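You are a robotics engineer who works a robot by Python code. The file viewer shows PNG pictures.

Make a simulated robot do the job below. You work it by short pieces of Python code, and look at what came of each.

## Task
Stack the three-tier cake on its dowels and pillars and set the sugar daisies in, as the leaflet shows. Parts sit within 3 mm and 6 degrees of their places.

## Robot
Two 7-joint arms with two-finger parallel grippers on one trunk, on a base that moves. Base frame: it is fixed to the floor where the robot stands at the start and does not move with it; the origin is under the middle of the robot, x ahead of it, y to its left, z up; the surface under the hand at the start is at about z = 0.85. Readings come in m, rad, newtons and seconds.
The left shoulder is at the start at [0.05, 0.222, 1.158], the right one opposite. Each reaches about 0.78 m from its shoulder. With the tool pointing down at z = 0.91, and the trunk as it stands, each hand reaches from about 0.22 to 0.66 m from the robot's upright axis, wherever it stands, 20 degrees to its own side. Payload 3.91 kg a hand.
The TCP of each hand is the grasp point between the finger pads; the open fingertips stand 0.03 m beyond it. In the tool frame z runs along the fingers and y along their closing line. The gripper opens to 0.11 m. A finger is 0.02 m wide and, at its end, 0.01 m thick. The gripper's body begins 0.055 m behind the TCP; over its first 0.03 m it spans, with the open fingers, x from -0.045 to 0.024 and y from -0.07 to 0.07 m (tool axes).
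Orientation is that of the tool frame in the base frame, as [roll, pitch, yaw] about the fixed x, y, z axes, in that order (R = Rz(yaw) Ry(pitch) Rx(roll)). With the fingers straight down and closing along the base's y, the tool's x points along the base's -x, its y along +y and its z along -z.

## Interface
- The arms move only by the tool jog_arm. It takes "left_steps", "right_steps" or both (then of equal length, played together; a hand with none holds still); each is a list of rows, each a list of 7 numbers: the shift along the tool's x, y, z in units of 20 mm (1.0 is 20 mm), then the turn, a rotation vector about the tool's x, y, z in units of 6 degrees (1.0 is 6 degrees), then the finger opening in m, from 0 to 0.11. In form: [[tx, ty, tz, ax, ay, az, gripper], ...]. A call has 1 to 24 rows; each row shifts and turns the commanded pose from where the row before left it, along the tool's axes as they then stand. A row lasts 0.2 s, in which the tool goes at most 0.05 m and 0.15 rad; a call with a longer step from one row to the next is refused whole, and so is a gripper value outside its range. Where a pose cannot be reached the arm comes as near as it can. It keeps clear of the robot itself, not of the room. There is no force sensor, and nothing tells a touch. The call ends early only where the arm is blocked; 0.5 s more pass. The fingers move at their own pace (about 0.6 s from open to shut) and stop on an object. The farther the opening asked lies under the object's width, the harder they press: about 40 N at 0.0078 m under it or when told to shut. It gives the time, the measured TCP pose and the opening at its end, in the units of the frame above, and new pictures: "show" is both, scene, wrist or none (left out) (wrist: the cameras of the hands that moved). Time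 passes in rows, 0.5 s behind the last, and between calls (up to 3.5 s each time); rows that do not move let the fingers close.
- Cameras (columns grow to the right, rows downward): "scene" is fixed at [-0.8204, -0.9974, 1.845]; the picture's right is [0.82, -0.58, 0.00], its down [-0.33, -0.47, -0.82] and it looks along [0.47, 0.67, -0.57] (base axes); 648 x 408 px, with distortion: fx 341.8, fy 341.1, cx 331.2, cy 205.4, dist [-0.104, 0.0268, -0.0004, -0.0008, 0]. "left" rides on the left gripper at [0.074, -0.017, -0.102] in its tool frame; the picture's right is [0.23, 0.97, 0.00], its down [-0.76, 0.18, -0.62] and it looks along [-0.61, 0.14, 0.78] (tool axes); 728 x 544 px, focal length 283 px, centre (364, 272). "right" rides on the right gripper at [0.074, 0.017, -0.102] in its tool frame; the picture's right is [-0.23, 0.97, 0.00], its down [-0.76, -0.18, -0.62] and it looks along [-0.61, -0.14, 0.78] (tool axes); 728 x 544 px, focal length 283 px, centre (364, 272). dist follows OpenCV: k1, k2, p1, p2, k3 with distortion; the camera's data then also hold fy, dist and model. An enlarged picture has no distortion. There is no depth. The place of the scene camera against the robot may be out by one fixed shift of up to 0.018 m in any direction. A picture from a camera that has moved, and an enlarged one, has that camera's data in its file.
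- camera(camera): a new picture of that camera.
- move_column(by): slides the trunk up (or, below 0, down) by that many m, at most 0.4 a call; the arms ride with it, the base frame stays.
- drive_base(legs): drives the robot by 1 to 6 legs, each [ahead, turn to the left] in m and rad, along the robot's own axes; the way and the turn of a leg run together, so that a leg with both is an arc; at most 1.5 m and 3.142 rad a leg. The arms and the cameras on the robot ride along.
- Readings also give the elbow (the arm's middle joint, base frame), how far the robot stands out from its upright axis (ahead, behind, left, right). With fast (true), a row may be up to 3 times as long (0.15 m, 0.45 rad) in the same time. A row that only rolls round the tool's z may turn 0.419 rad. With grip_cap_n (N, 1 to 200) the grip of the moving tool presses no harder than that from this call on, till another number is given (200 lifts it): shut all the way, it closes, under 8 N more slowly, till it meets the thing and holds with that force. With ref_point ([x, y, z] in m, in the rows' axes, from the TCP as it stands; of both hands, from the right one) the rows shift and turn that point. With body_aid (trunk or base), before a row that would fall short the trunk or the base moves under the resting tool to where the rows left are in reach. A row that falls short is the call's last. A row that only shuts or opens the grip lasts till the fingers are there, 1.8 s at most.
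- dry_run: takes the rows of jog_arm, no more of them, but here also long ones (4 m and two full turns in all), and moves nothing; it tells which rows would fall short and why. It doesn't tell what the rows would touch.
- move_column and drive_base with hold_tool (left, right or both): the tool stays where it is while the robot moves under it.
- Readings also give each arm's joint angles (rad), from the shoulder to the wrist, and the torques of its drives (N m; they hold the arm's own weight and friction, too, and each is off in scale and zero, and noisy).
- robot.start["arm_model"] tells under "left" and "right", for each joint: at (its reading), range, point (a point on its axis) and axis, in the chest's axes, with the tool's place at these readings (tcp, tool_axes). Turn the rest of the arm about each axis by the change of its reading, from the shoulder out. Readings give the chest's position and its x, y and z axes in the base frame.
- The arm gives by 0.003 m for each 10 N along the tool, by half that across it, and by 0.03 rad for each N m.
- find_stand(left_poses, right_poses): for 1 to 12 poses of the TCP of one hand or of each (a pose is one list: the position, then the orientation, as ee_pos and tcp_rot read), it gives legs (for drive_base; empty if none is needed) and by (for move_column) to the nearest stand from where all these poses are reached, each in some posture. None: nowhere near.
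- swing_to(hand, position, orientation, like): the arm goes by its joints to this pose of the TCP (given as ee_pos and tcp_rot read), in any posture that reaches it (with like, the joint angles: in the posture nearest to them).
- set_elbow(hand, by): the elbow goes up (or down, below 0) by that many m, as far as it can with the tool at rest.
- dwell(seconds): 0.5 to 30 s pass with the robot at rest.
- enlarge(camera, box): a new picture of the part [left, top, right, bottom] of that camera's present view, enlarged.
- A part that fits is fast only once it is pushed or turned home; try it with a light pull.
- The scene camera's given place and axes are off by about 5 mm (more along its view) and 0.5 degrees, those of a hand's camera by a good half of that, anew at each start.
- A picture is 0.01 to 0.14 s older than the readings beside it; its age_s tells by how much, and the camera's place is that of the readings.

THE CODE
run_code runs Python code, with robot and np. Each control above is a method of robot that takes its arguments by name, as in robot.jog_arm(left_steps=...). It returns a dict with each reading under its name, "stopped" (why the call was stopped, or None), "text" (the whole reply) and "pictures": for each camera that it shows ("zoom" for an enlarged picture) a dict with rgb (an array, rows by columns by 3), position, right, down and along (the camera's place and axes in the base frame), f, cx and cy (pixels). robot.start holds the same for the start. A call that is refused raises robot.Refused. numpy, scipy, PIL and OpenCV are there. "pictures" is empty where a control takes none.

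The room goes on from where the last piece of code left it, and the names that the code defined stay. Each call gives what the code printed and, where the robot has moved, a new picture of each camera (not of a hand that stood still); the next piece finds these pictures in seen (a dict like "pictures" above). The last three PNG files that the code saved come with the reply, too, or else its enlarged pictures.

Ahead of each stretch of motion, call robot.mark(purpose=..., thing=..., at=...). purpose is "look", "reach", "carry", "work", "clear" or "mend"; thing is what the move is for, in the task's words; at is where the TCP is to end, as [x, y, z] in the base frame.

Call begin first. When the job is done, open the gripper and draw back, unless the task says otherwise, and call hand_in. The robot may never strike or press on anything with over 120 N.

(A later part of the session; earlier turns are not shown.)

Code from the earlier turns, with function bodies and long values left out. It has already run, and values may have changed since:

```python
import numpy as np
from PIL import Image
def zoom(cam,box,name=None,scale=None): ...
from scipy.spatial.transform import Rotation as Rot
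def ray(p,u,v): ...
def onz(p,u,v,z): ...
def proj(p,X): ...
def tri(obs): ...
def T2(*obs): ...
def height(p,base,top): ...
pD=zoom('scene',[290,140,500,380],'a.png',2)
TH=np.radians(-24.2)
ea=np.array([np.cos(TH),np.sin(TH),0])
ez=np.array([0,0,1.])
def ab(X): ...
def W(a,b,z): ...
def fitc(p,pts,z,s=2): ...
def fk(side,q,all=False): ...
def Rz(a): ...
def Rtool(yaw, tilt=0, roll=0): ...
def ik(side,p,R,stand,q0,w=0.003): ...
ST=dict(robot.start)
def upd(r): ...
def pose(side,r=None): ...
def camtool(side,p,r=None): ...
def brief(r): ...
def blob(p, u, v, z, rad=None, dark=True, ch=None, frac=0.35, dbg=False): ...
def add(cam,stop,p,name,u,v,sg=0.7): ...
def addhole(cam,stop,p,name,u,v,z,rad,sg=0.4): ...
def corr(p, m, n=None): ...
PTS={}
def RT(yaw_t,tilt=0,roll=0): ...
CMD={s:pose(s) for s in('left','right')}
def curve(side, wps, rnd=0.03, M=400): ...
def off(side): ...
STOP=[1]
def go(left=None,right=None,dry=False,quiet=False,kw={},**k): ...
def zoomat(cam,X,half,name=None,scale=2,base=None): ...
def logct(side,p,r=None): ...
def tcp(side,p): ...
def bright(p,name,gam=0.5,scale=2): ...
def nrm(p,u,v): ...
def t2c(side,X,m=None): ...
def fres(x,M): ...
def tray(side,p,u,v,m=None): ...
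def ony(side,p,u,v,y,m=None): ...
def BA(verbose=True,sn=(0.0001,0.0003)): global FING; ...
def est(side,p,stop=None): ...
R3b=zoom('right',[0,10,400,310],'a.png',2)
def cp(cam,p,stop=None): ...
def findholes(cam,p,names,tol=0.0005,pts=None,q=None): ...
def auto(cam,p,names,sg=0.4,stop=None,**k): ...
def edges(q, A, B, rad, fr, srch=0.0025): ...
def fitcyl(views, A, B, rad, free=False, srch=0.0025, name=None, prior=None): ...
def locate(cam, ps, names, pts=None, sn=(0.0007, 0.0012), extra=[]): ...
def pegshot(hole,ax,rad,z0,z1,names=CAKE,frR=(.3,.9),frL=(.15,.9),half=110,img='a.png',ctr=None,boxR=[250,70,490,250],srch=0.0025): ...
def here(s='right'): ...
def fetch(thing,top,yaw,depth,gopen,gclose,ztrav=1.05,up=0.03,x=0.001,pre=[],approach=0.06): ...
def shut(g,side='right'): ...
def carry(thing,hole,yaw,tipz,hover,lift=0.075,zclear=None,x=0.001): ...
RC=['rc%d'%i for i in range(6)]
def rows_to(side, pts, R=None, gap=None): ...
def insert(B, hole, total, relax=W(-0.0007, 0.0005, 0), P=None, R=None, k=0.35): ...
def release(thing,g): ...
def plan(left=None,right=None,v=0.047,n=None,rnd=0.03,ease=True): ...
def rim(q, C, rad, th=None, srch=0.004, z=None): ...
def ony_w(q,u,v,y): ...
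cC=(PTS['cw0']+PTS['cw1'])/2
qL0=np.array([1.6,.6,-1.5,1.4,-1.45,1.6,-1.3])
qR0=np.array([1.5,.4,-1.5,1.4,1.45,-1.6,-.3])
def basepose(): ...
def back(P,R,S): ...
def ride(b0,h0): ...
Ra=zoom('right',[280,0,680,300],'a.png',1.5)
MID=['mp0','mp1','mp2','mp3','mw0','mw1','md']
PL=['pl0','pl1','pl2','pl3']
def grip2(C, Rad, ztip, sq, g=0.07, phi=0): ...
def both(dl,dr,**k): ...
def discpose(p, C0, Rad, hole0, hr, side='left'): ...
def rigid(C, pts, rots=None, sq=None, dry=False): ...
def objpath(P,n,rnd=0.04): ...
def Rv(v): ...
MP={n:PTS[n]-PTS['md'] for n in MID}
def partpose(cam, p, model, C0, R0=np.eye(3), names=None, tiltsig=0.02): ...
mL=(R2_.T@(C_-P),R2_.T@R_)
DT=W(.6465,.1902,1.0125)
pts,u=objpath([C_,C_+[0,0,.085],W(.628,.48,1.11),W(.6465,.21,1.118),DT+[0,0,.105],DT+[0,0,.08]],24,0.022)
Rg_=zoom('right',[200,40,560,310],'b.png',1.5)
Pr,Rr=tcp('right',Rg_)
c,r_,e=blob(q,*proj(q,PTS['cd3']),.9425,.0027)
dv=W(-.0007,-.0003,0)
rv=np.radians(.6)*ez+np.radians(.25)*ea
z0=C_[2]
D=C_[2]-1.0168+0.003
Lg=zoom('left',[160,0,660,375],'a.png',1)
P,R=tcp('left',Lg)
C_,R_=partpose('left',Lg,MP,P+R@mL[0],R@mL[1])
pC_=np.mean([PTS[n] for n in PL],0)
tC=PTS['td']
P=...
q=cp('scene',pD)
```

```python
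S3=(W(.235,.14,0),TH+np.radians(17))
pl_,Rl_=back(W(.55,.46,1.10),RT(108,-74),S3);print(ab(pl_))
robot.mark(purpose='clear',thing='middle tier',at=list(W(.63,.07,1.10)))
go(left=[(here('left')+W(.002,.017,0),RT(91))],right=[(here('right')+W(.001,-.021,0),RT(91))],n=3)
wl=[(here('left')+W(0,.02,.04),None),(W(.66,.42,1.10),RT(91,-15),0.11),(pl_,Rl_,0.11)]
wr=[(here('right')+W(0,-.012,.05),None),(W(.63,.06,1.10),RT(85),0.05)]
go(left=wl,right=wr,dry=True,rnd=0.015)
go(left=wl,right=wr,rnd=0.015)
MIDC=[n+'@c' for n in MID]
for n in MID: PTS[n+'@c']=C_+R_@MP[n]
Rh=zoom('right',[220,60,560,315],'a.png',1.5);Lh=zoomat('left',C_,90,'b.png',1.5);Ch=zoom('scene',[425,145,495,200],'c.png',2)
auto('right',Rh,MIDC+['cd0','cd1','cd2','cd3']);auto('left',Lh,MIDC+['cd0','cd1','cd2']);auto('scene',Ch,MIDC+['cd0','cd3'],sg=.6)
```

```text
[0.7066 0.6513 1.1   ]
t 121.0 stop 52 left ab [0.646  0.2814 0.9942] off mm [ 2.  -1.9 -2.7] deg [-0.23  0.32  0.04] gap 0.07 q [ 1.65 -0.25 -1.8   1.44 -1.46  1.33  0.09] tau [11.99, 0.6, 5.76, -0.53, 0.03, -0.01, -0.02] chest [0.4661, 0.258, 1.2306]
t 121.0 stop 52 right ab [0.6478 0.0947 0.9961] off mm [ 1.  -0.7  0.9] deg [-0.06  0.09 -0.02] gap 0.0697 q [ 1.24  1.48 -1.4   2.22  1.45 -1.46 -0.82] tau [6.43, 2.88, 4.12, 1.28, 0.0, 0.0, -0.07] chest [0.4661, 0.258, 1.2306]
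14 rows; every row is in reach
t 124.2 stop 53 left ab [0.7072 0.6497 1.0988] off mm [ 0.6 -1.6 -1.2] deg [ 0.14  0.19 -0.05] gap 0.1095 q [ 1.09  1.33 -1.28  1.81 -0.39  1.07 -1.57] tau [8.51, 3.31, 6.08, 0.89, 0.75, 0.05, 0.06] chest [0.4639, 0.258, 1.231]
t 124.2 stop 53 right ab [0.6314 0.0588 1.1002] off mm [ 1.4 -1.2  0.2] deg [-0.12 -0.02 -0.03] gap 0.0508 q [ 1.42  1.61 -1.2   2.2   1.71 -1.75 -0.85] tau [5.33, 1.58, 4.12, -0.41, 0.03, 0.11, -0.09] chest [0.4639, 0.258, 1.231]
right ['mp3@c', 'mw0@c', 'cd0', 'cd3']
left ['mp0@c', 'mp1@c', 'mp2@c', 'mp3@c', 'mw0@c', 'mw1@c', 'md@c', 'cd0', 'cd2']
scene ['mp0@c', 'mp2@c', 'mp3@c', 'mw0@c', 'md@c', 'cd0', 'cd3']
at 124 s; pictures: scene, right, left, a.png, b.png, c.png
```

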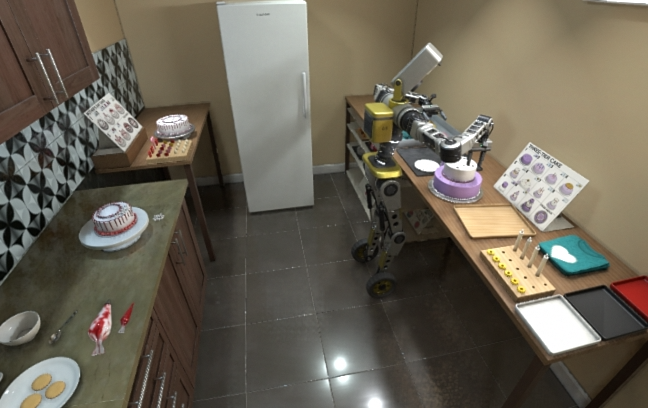

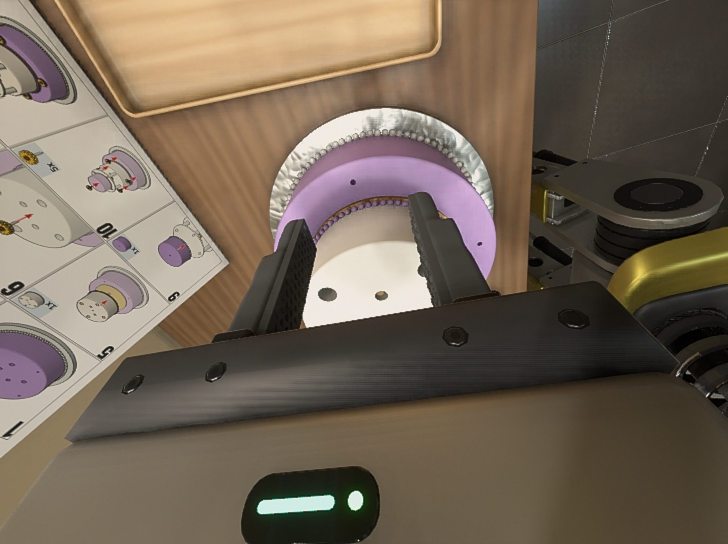

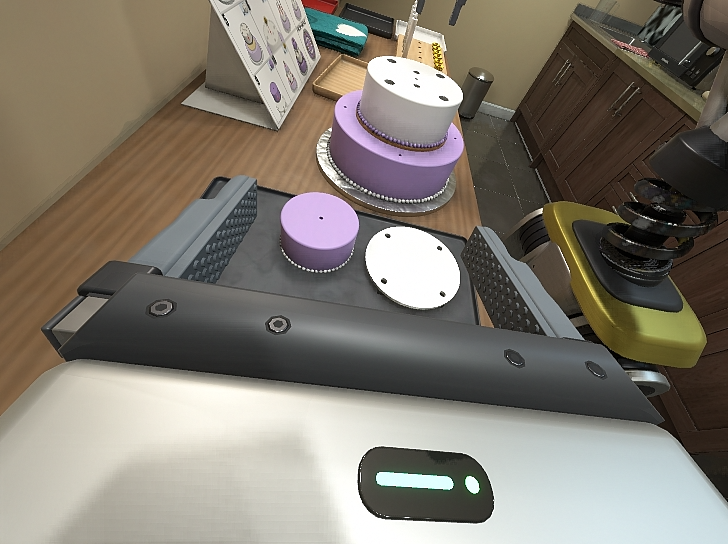

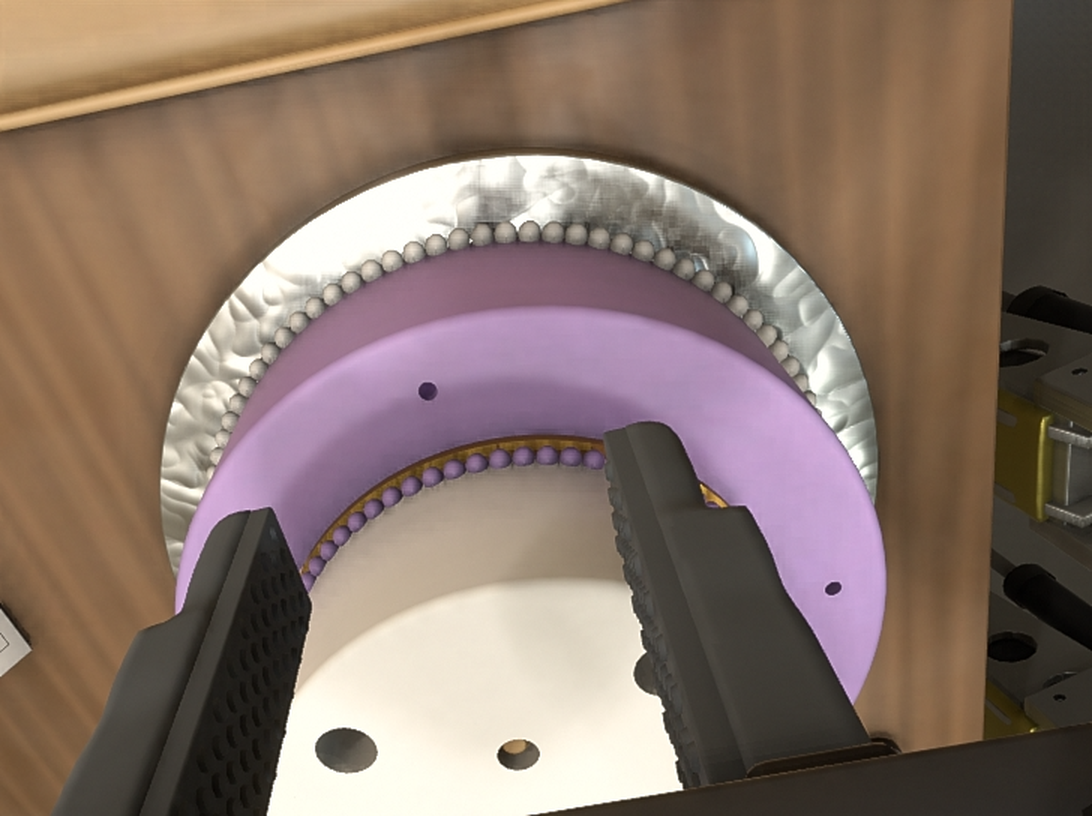

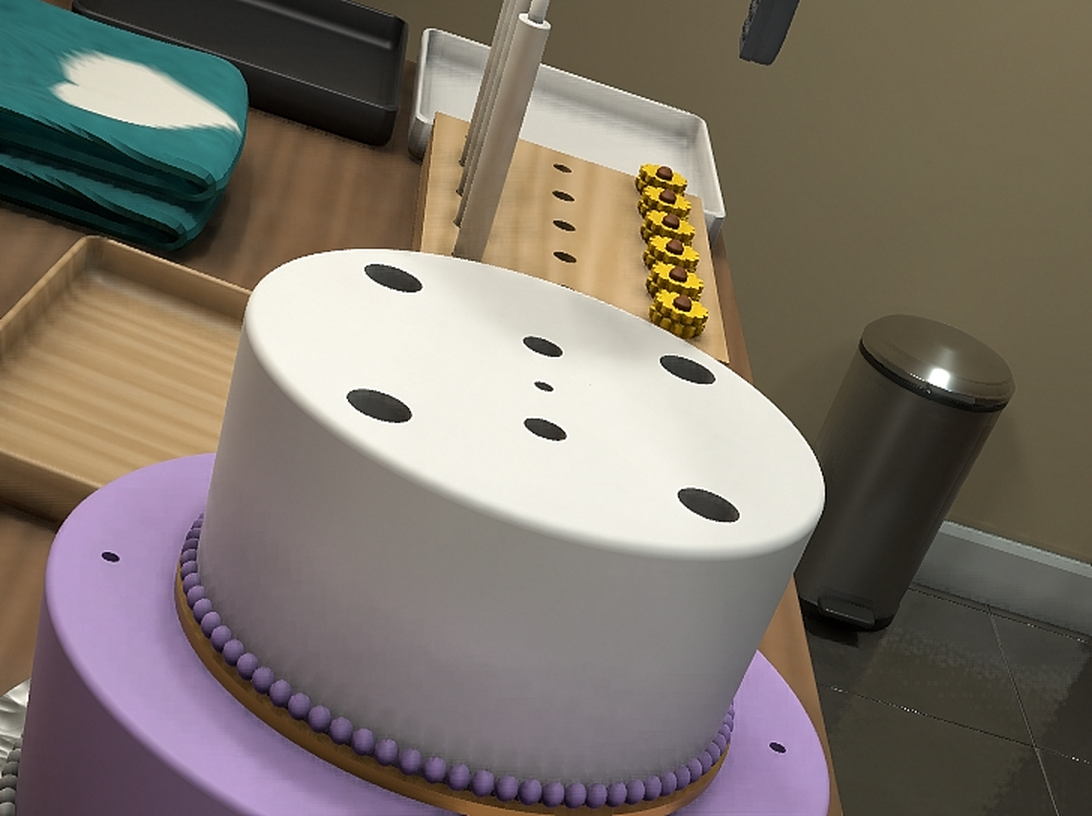

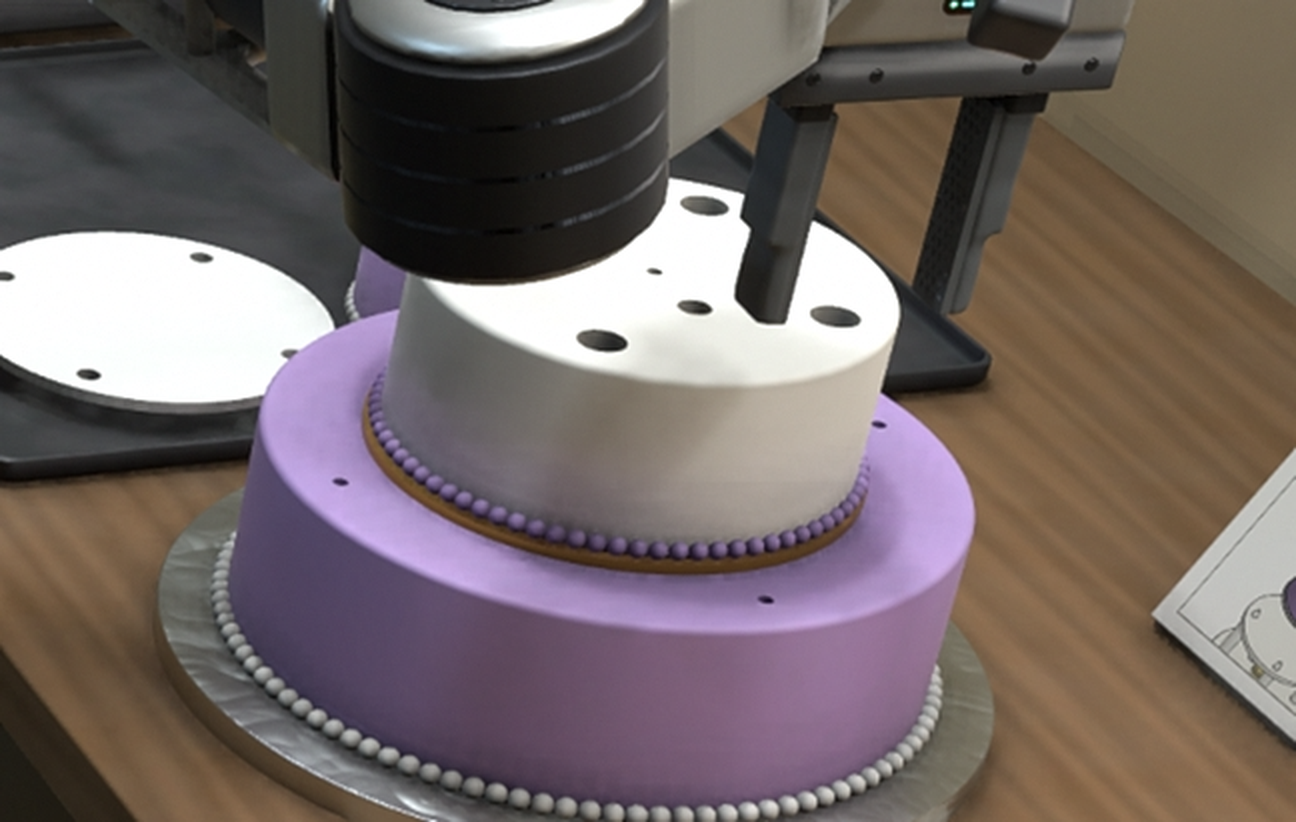

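```python
Lt=zoom('left',[255,180,485,320],'a.png',1.5);auto('left',Lt,PL+['td'])
Lt2=zoom('left',[258,186,380,278])
BA(['md','mp','pl','td'],sn=(0.0005,0.001))
tC=PTS['td'];q=cp('left',Lt2)
A_,B_,r_,e=fitcyl([(q,np.linspace(.1,.9,12))],tC-[0,0,.006],tC-[0,0,.045],.054,False,name='b.png');print('top tier axis',ab(A_),ab(B_),e)
E=edges(q,tC-[0,0,.006],tC-[0,0,.045],.054,np.linspace(.1,.9,8))
for uv,sg in E:
    o,d=ray(q,*uv);n_=np.cross(ez,d);n_/=np.linalg.norm(n_);print(sg,round(1000*(o-tC)@n_,2),end='; ')
b0,h0=basepose();print('\nbase',ab(b0),np.degrees(h0-TH),'chest',ab(ST['chest position']),np.degrees(np.arctan2(ST['chest axes'][0][1],ST['chest axes'][0][0])-TH))
```

```text
left ['pl0', 'pl1', 'pl2', 'pl3', 'td']
rms 0.29 cost 82.4 bad [] finger [10.7533 -8.7165 28.4796  0.7016] [0.3197 0.3648 0.5914 0.175 ]
left [-3.1  3.4  4.1  1.   4.3  6.5] +- [0.2 0.4 0.4 0.8 0.8 0.6]
right [ 2.   1.1  4.4 -4.4  1.9  6.7] +- [0.2 0.4 0.4 0.9 0.7 0.6]
scene [-0.8  5.4 15.2  9.5  2.4  6.3] +- [1.7 1.4 1.3 0.6 0.8 0.9]
md ab [0.6151 0.6377 0.9245] +- [0.3 0.4 0.5]
md@c ab [0.646  0.1893 1.0167] +- [0.4 0.4 0.5]
mp0 ab [0.5699 0.5938 0.9245] +- [0.3 0.4 0.5]
mp0@c ab [0.6013 0.1449 1.0167] +- [0.5 0.4 0.5]
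mp1 ab [0.5712 0.683  0.9245] +- [0.3 0.4 0.5]
mp1@c ab [0.6015 0.2338 1.0167] +- [0.5 0.5 0.5]
mp2 ab [0.6604 0.6817 0.9245] +- [0.3 0.4 0.5]
mp2@c ab [0.6907 0.2337 1.0167] +- [0.4 0.4 0.5]
mp3 ab [0.659  0.5925 0.9245] +- [0.3 0.3 0.5]
mp3@c ab [0.6904 0.1445 1.0166] +- [0.4 0.3 0.5]
pl0 ab [0.5521 0.411  0.8694] +- [0.3 0.3 0.4]
pl1 ab [0.5535 0.5001 0.8694] +- [0.3 0.3 0.4]
pl2 ab [0.6426 0.4988 0.8694] +- [0.3 0.3 0.4]
pl3 ab [0.6413 0.4096 0.8694] +- [0.3 0.3 0.4]
td ab [0.7471 0.4447 0.9094] +- [0.3 0.3 0.4]
top tier axis [0.747  0.4439 0.9034] [0.7471 0.4461 0.8644] 1.4695464878367037e-05
-1 53.71; 1 -53.92; -1 53.72; 1 -54.02; -1 53.46; 1 -54.07; -1 52.9; 1 -54.11; -1 52.0; 1 -54.12; -1 50.95; 1 -54.15; -1 54.0; 1 -54.1; -1 54.17; 1 -54.17; 
base [0.3165 0.4289 0.    ] 1.2243924152539862 chest [0.3174 0.4255 1.231 ] 1.6303798033415666
at 124 s; pictures: a.png, b.png
```

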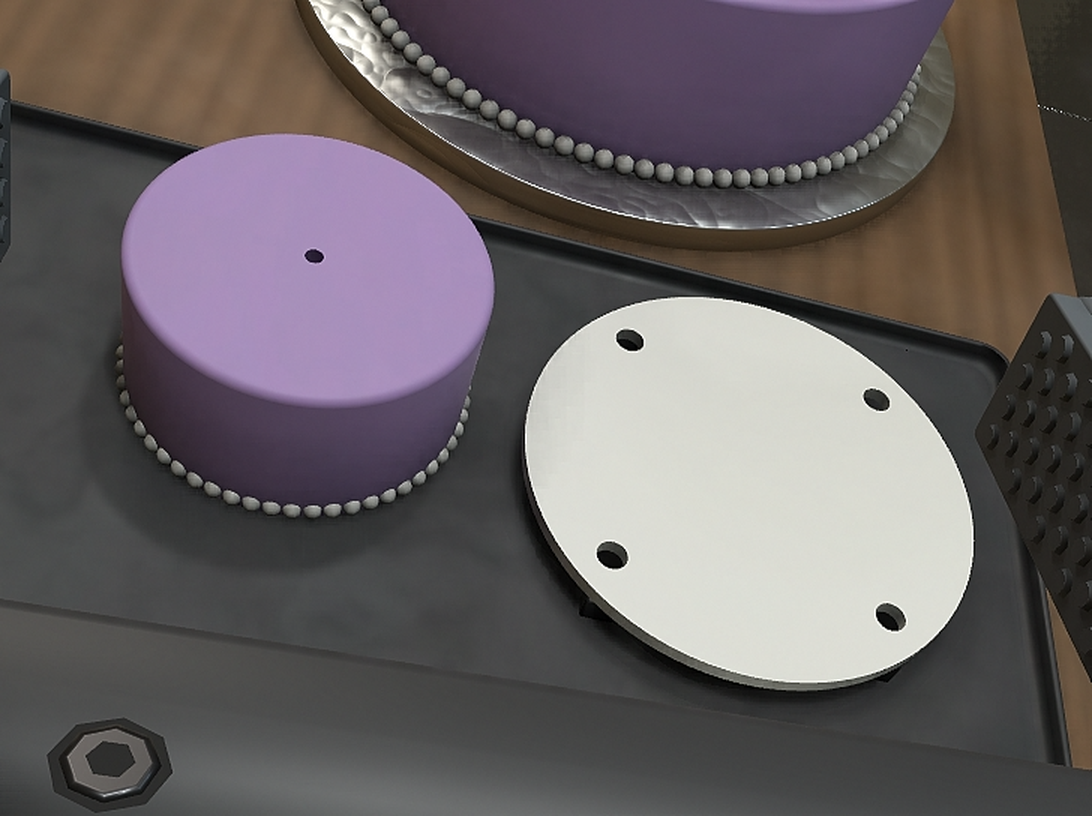

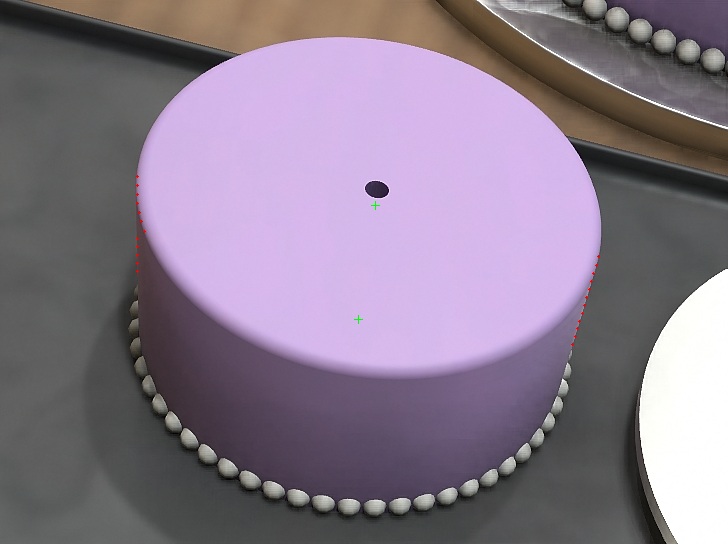

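```python
def camposes():
    return {s:tcp(s,robot.camera(camera=s)['pictures'][s]) for s in('left','right')}
def drive(legs):
    a=camposes();r=upd(robot.drive_base(legs=legs));STOP[0]+=1;b=camposes()
    for s in a:
        Q=b[s][1]@a[s][1].T;Q=Rz(Rot.from_matrix(Q).as_rotvec()[2]);CMD[s]=(b[s][0]+Q@(CMD[s][0]-a[s][0]),Q@CMD[s][1])
    print('stopped',r['stopped'],'t',r['t'],'chest',ab(ST['chest position']),'heading',np.degrees(np.arctan2(ST['chest axes'][0][1],ST['chest axes'][0][0])-TH))
    for s in a: print(s,ab(b[s][0]),off(s))
ht=np.radians(1.5);he=np.radians(17);rho=(.317-.218)/(1-np.sin(ht));rho2=(.235-.218)/(1-np.sin(he))
d=.426-rho*np.cos(ht)+rho2*np.cos(he)-.138
legs=[[float(-rho*(np.pi/2-ht)),float(np.pi/2-ht)],[float(-d),0],[float(rho2*(np.pi/2-he)),float(he-np.pi/2)]];print(legs)
robot.mark(purpose='reach',thing='sugar daisy',at=list(W(.51,-.564,.913)))
drive(legs)
```

```text
[[-0.15702752378655724, 1.5446163880149817], [-0.2093478387531333, 0], [0.03060863473352626, -1.2740903539558606]]
stopped None t 132.9 chest [0.2351 0.1354 1.2294] heading 17.22706705289543
left [0.5496 0.4568 1.0978] (array([ 2.1513, -3.0294,  0.3426]), array([ 0.0202, -0.1523,  0.2368]))
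right [ 0.6353 -0.1332  1.0991] (array([ 0.1702, -1.2672, -0.6786]), array([-0.0062,  0.0334, -0.1925]))
at 133 s; pictures: scene, right, left
```

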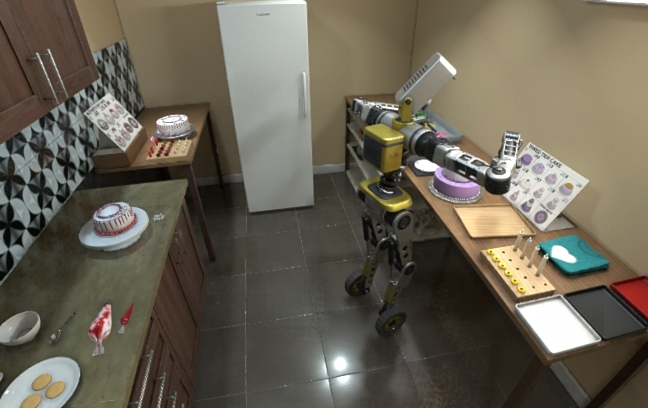

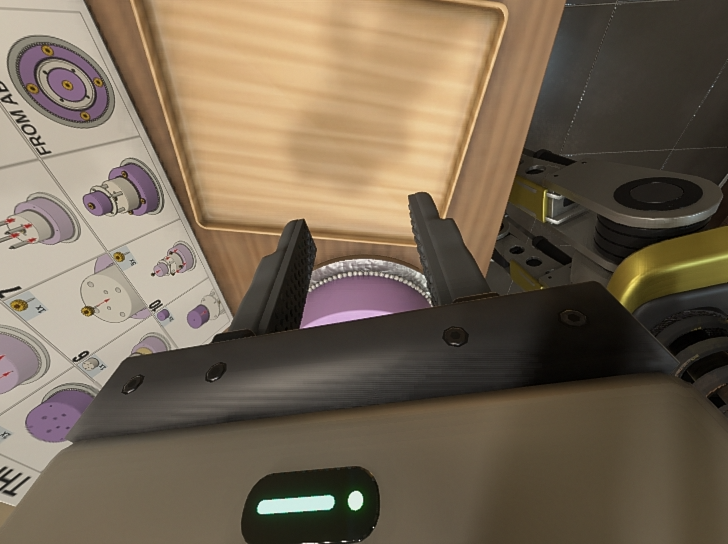

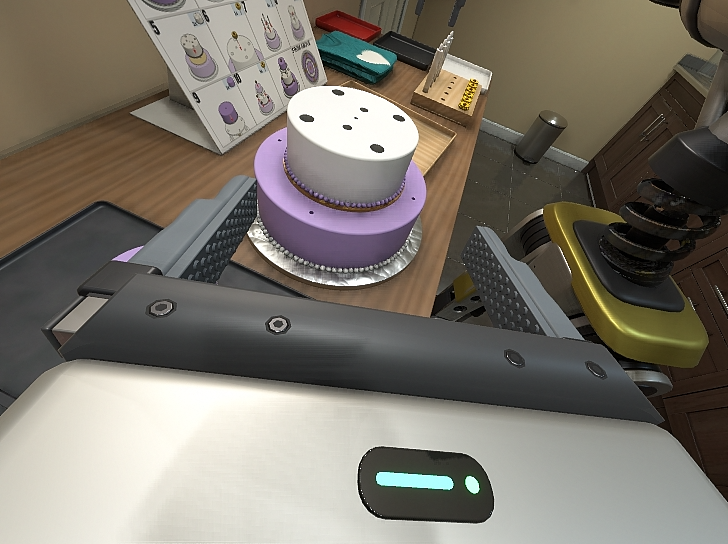

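```python
p=zoom('right',[0,150,260,400]);Image.fromarray(p['rgb']).rotate(110,Image.BICUBIC,expand=True).resize((1200,1200)).save('a.png')
p=zoom('right',[0,10,190,260]);Image.fromarray(p['rgb']).rotate(110,Image.BICUBIC,expand=True).save('b.png')
Li=zoomat('left',W(.646,.19,1.0),110);auto('left',Li,MIDC+['cd0','cd1','cd2'])
q=cp('right',R3b,4)
for z in(.890,.892,.894):
    P=[onz(q,u/2,v/2,z) for u,v in[(1224,84),(1230,378),(1107,236),(1347,243)]];print(z,np.linalg.norm(P[0]-P[1]),np.linalg.norm(P[2]-P[3]),ab(np.mean(P,0)),ab(PTS['rd0']))
p=zoom('scene',[500,272,530,298],'c.png',1.5);q=cp('scene',p);d5=PTS['rc5']
print(proj(q,[d5*[1,1,0]+[0,0,z]+.017*np.array([-.97,-.25,0]) for z in(.8818,.887,.892)])*1.5, proj(q,d5*[1,1,0]+[0,0,.8955])*1.5)
```

```text
left ['mp0@c', 'mp1@c', 'mp2@c', 'mp3@c', 'mw0@c', 'mw1@c', 'cd1', 'cd2']
0.89 0.030614026505342912 0.030358038751602694 [ 0.5123 -0.3545  0.89  ] [ 0.5122 -0.3542  0.8947]
0.892 0.03022593325764115 0.02997319065424733 [ 0.5122 -0.3543  0.892 ] [ 0.5122 -0.3542  0.8947]
0.894 0.029837840009939373 0.029588342556891967 [ 0.5121 -0.3541  0.894 ] [ 0.5122 -0.3542  0.8947]
[[587.3664 498.4988]
 [597.2711 477.5095]
 [606.8403 457.2309]] [641.6283 382.2613]
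at 133 s; pictures: a.png, b.png, c.png
```

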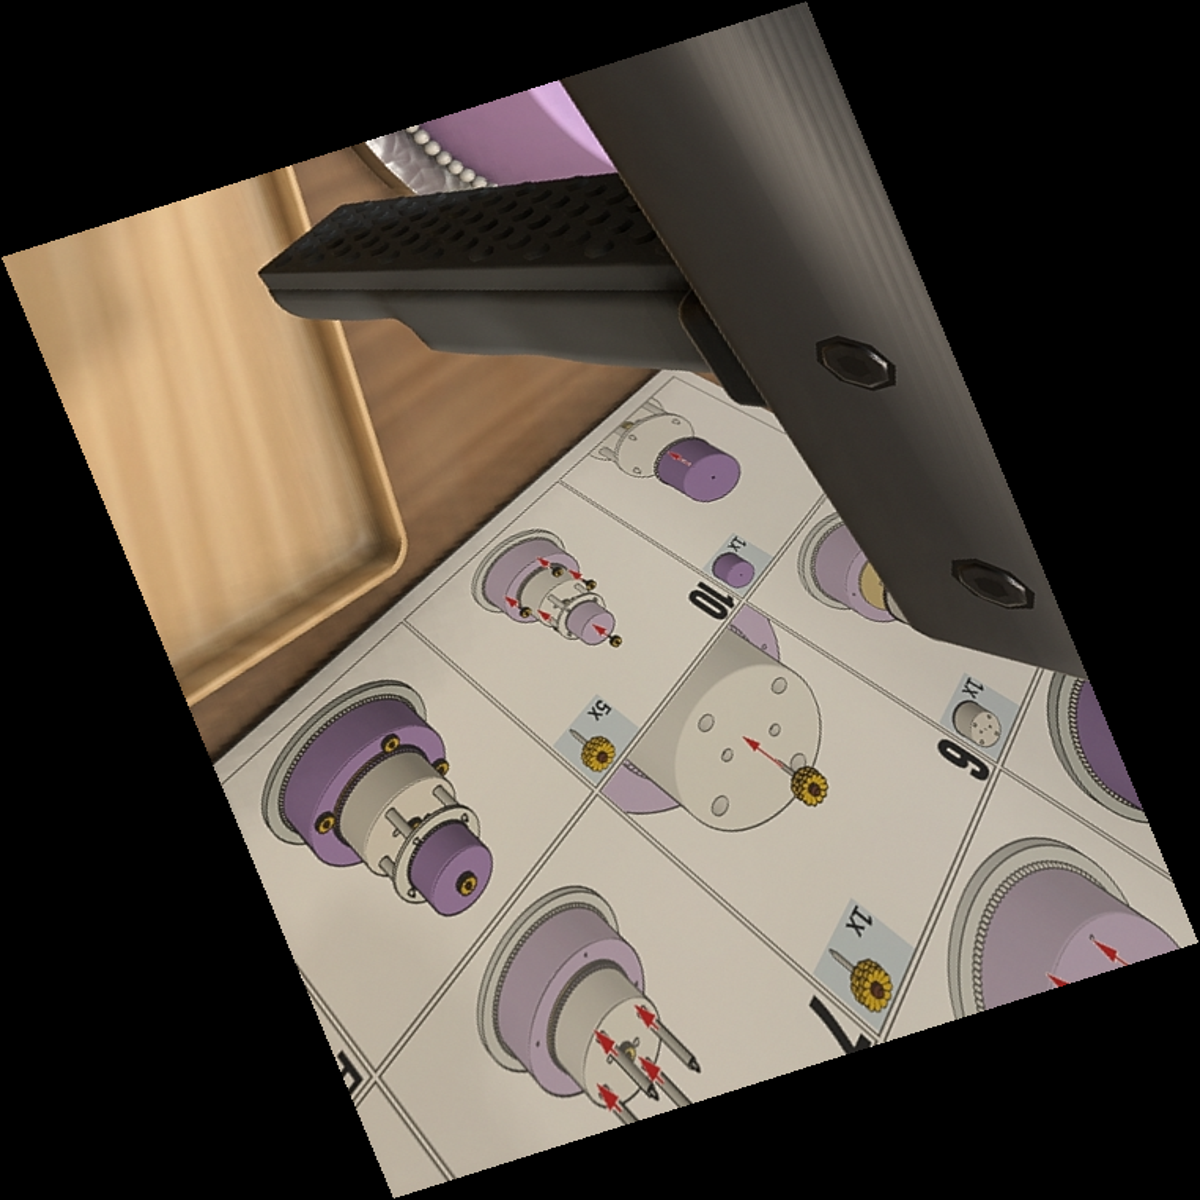

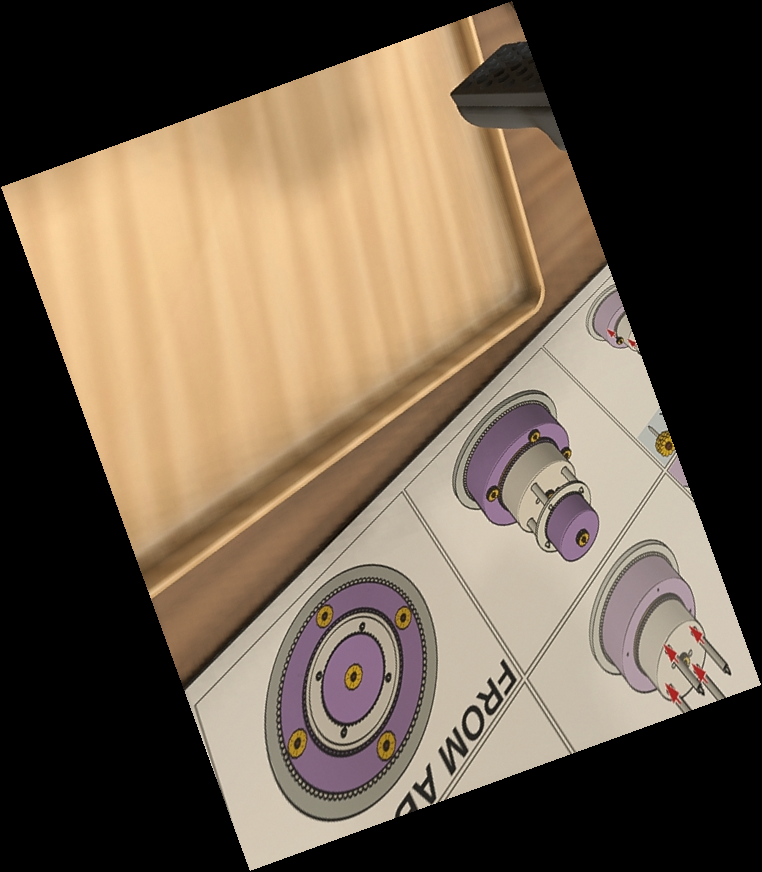

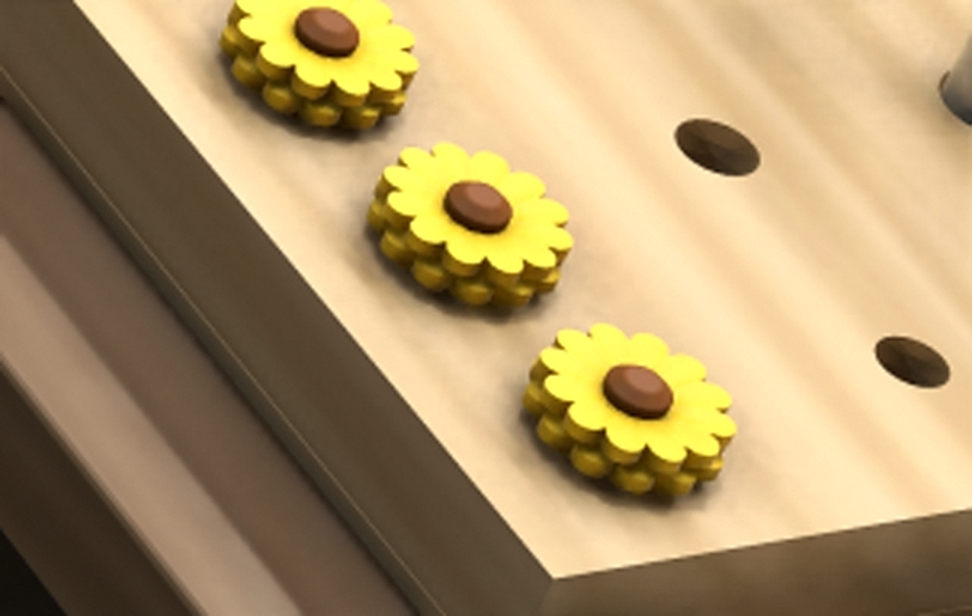

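```python
CMD['left']=(est('left',Li)[0],CMD['left'][1])
RH=['rh0','rh1','rh2','rh3'];ZR=PTS['rh0'][2];print(ZR,[ab(PTS[n]) for n in RC])
def dgrip(i,yaw,tilt,zlow=0.0018):
    R=RT(yaw,tilt);t=np.radians(tilt)
    X=np.r_[PTS['rc%d'%i][:2],ZR+zlow+0.0095*np.sin(abs(t))]   # middle of the fingertip edge
    X=X-0.004*np.tan(t)*(R@[1,0,0])*[1,1,0]*0
    return X-R@np.array([0.001,0,0.029]),R
tg,Rg=dgrip(5,90,0)
robot.mark(purpose='reach',thing='sugar daisy',at=list(tg))
wr=[(W(.53,-.30,1.07),RT(95),0.046),(tg+W(0,.02,.075),Rg),(tg+[0,0,.022],Rg)]
go(right=wr,dry=True)
go(right=wr)
Rj=zoom('right',[180,100,560,385],'a.png',1.5)
qr,=locate('right',[Rj],RC+RH)
P,R=est('right',Rj);print('off',ab(P-here())*1000,'daisy in tool',R.T@(PTS['rc5']-P)*1000)
```

```text
0.8824676293084028 [array([ 0.5123, -0.3542,  0.8932]), array([ 0.5118, -0.3962,  0.8932]), array([ 0.5113, -0.4383,  0.8932]), array([ 0.511 , -0.4802,  0.8932]), array([ 0.5105, -0.5222,  0.8932]), array([ 0.51  , -0.5642,  0.8932])]
14 rows; every row is in reach
t 136.0 stop 55 right ab [ 0.5092 -0.5644  0.9339] off mm [-0.8 -1.2 -1.4] deg [-0.11  0.21  0.01] gap 0.0459 q [ 1.66  2.02 -2.    0.97  1.74 -1.26 -2.33] tau [-2.77, -1.97, 3.49, -0.33, -0.05, 0.17, 0.01] chest [0.2693, 0.0272, 1.2274]
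  right ['rc5'] noise [-1.1 -0.8 -0.2  0.3 -0.4 -0.1] rms 0.18
off [-1.6175 -0.7671 -2.2444] daisy in tool [ 0.1067 -1.816  39.8111]
at 136 s; pictures: scene, right, a.png
```

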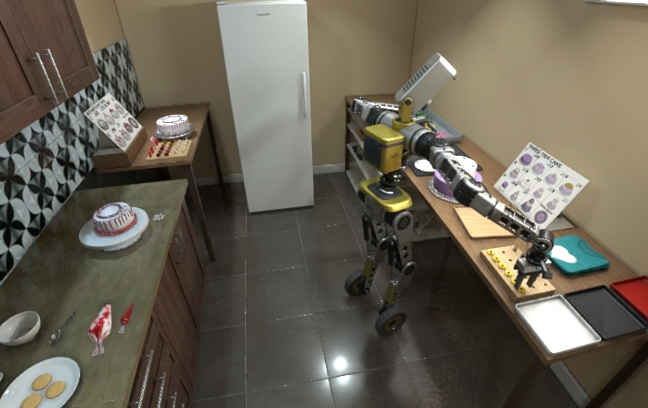

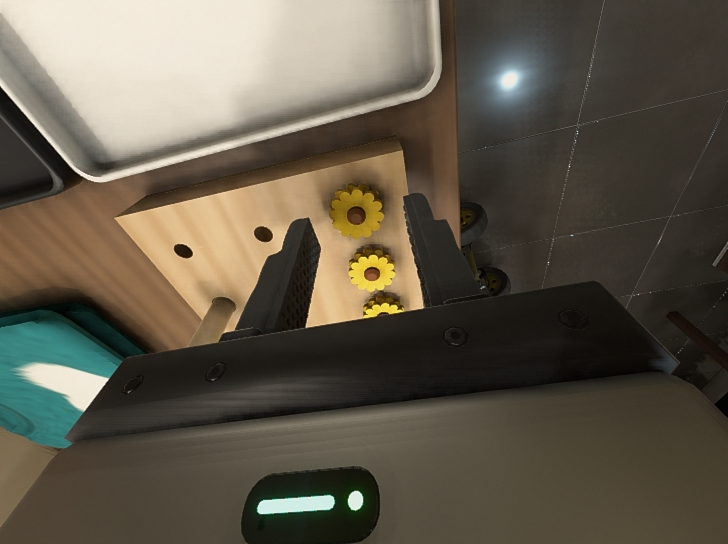

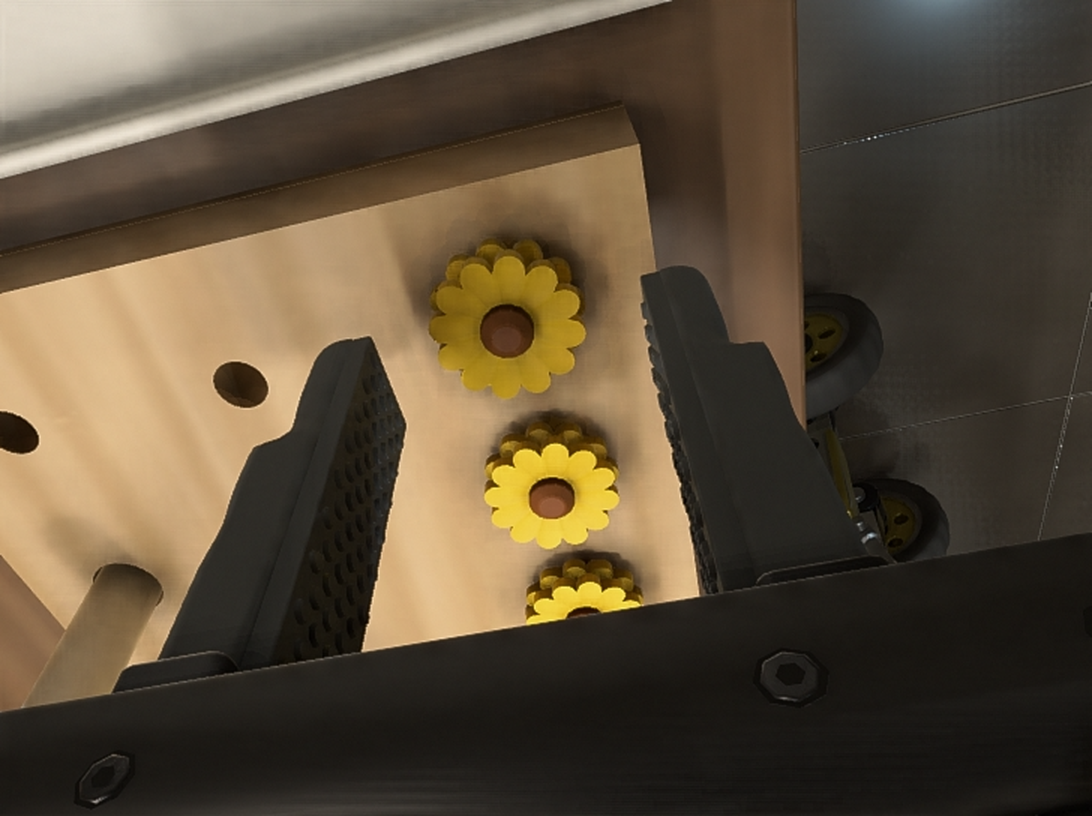

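```python
dv=R@(R.T@(PTS['rc5']-P)-[0.0005,0,0.0207])
go(right=[(here()+dv,None,0.042)],n=3)
go(right=[(None,None,0.0)],n=1,kw=dict(grip_cap_n=12))
Rk=zoom('right',[270,170,470,320]);bright(Rk,'a.png',.7,1.5 and 2)
p=zoom('scene',[500,262,540,298],'c.png',1.5)
P,R=tcp('right',Rk);print(ab(P),R.T@(PTS['rc5']-P)*1000)
```

```text
t 136.8 stop 56 right ab [ 0.5125 -0.5643  0.9162] off mm [ 0.8 -1.5  0.1] deg [-0.23  0.21  0.01] gap 0.0431 q [ 1.72  1.99 -2.1   0.93  1.76 -1.22 -2.35] tau [-2.66, -2.94, 3.63, -0.76, -0.03, 0.09, -0.08] chest [0.2694, 0.0271, 1.2274]
t 138.2 stop 57 right ab [ 0.5113 -0.5649  0.9155] off mm [-0.4 -2.  -0.6] deg [-0.23  0.21  0.01] gap 0.0282 q [ 1.72  1.99 -2.1   0.93  1.76 -1.22 -2.35] tau [-2.64, -2.79, 3.59, -0.9, -0.06, 0.02, -0.03] chest [0.2693, 0.0272, 1.2274]
[ 0.5112 -0.5641  0.9148] [-0.0165  1.1796 21.6385]
at 138 s; pictures: scene, right, a.png, c.png
```

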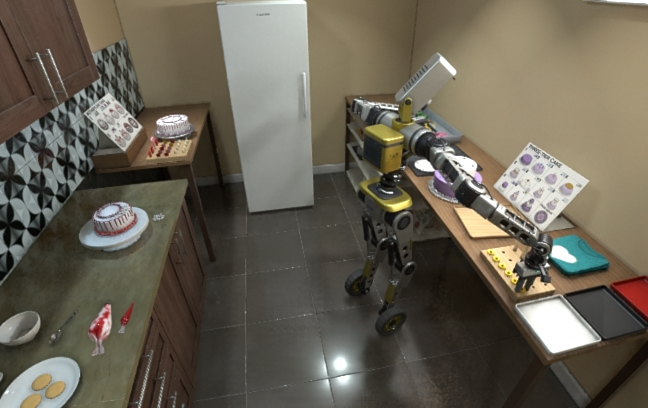

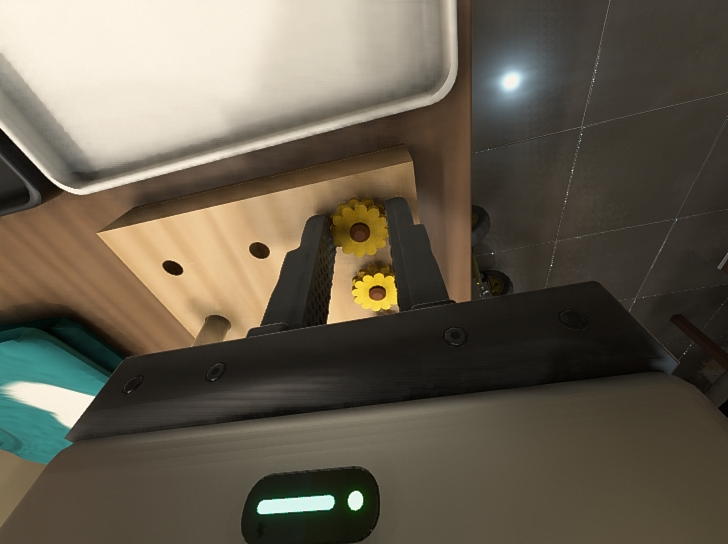

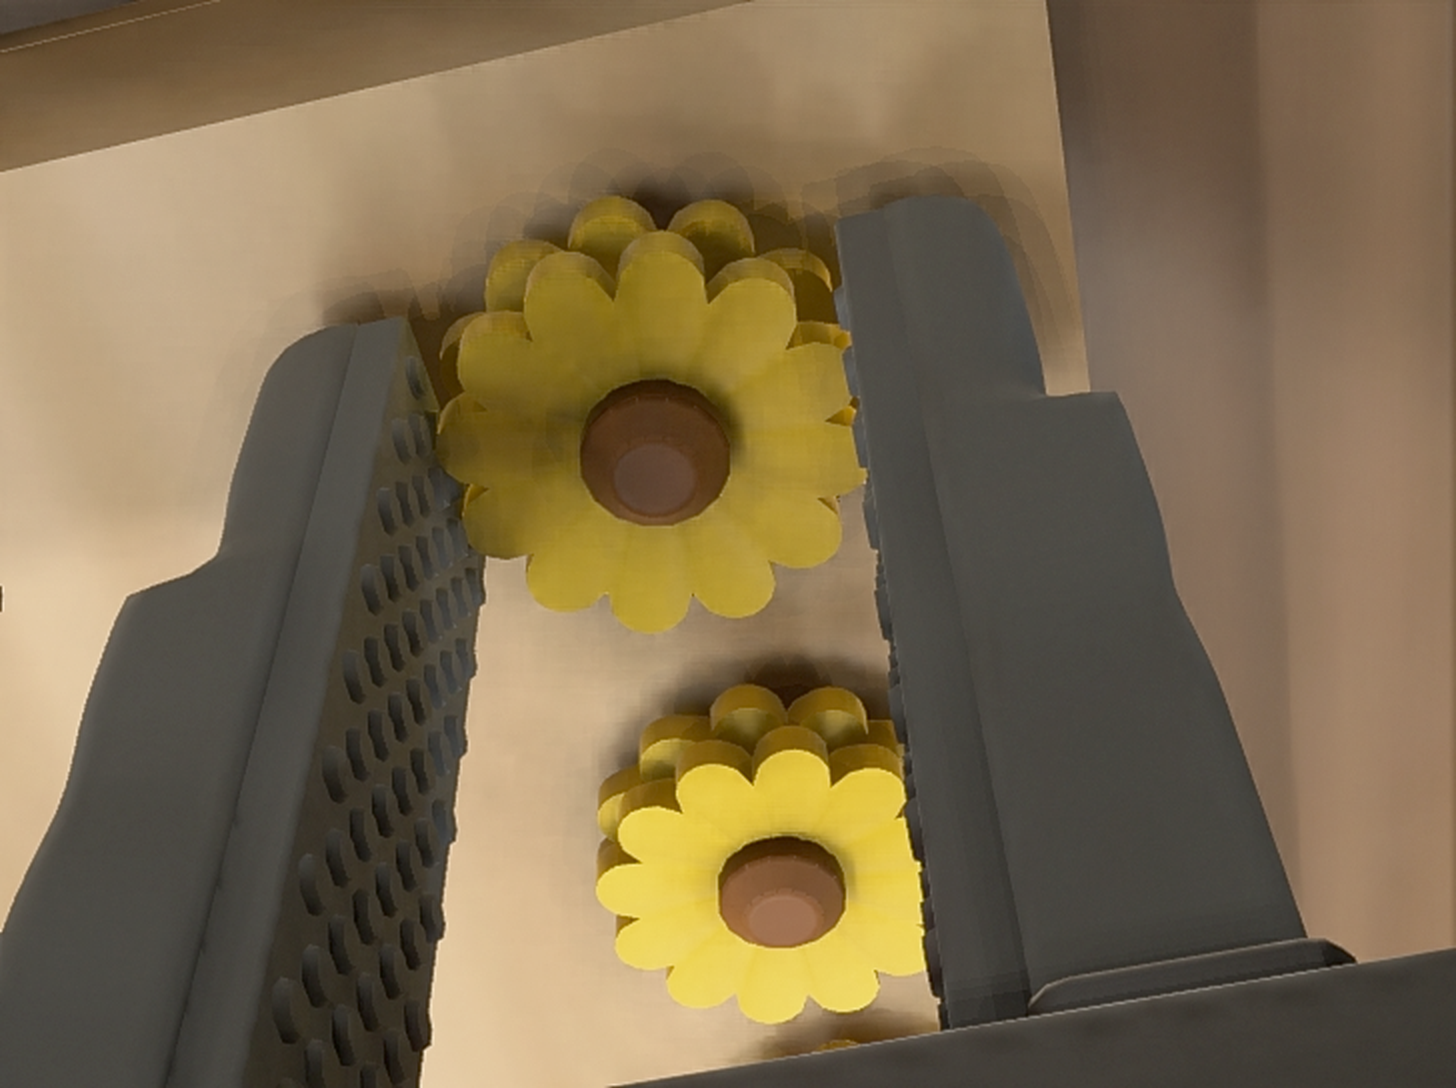

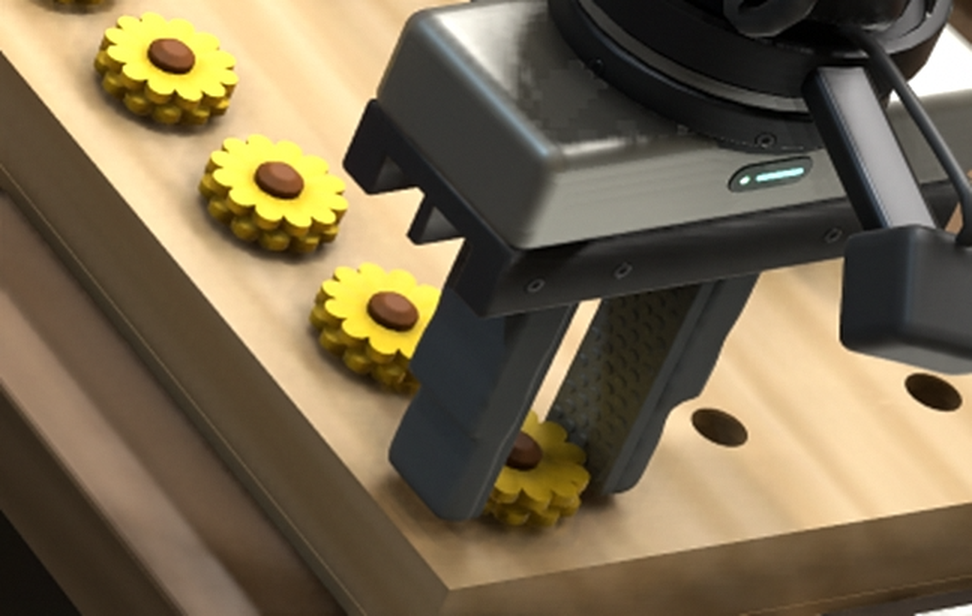

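```python
Rc=RT(60);hov=PTS['md@c']-Rc@np.array([0,0,0.072])-W(-.0005,.0005,0);P0=here();a1=ab(hov)
robot.mark(purpose='carry',thing='sugar daisy',at=list(hov))
go(right=[(P0+[0,0,.065],None),(W(.52,-.45,1.04),None),(W(.56,-.15,1.11),RT(75)),(W(a1[0],a1[1]-.03,1.115),Rc),(hov+[0,0,.012],Rc),(hov,Rc)],rnd=0.02)
Rl=zoom('right',[220,100,540,340],'a.png',1.5);Ll=zoomat('left',W(.646,.19,1.025),75,'b.png',2);Cl=zoom('scene',[435,145,480,180],'c.png',1.5)
qr,=locate('right',[Rl],MIDC+['cd0','cd3']);ql,=locate('left',[Ll],MIDC)
```

```text
t 143.0 stop 58 right ab [0.6481 0.1885 1.0864] off mm [ 1.6 -0.2 -2.3] deg [-0.05 -0.21 -0.19] gap 0.0281 q [ 1.58  0.49 -1.44  1.82  1.61 -1.7   0.59] tau [14.42, 0.16, 4.74, 0.71, -0.07, 0.14, -0.1] chest [0.2701, 0.0269, 1.2332]
  right ['mp1@c', 'mp2@c', 'mp3@c', 'mw0@c', 'md@c'] noise [-0.8  0.4 -0.1 -0.2 -0.1 -1.6] rms 0.49
  left ['mp0@c', 'mp1@c', 'mp2@c', 'mp3@c', 'mw0@c', 'mw1@c'] noise [ 0.1 -1.7  0.5  0.5 -0.9 -1.9] rms 0.54
at 143 s; pictures: scene, right, a.png, b.png, c.png
```

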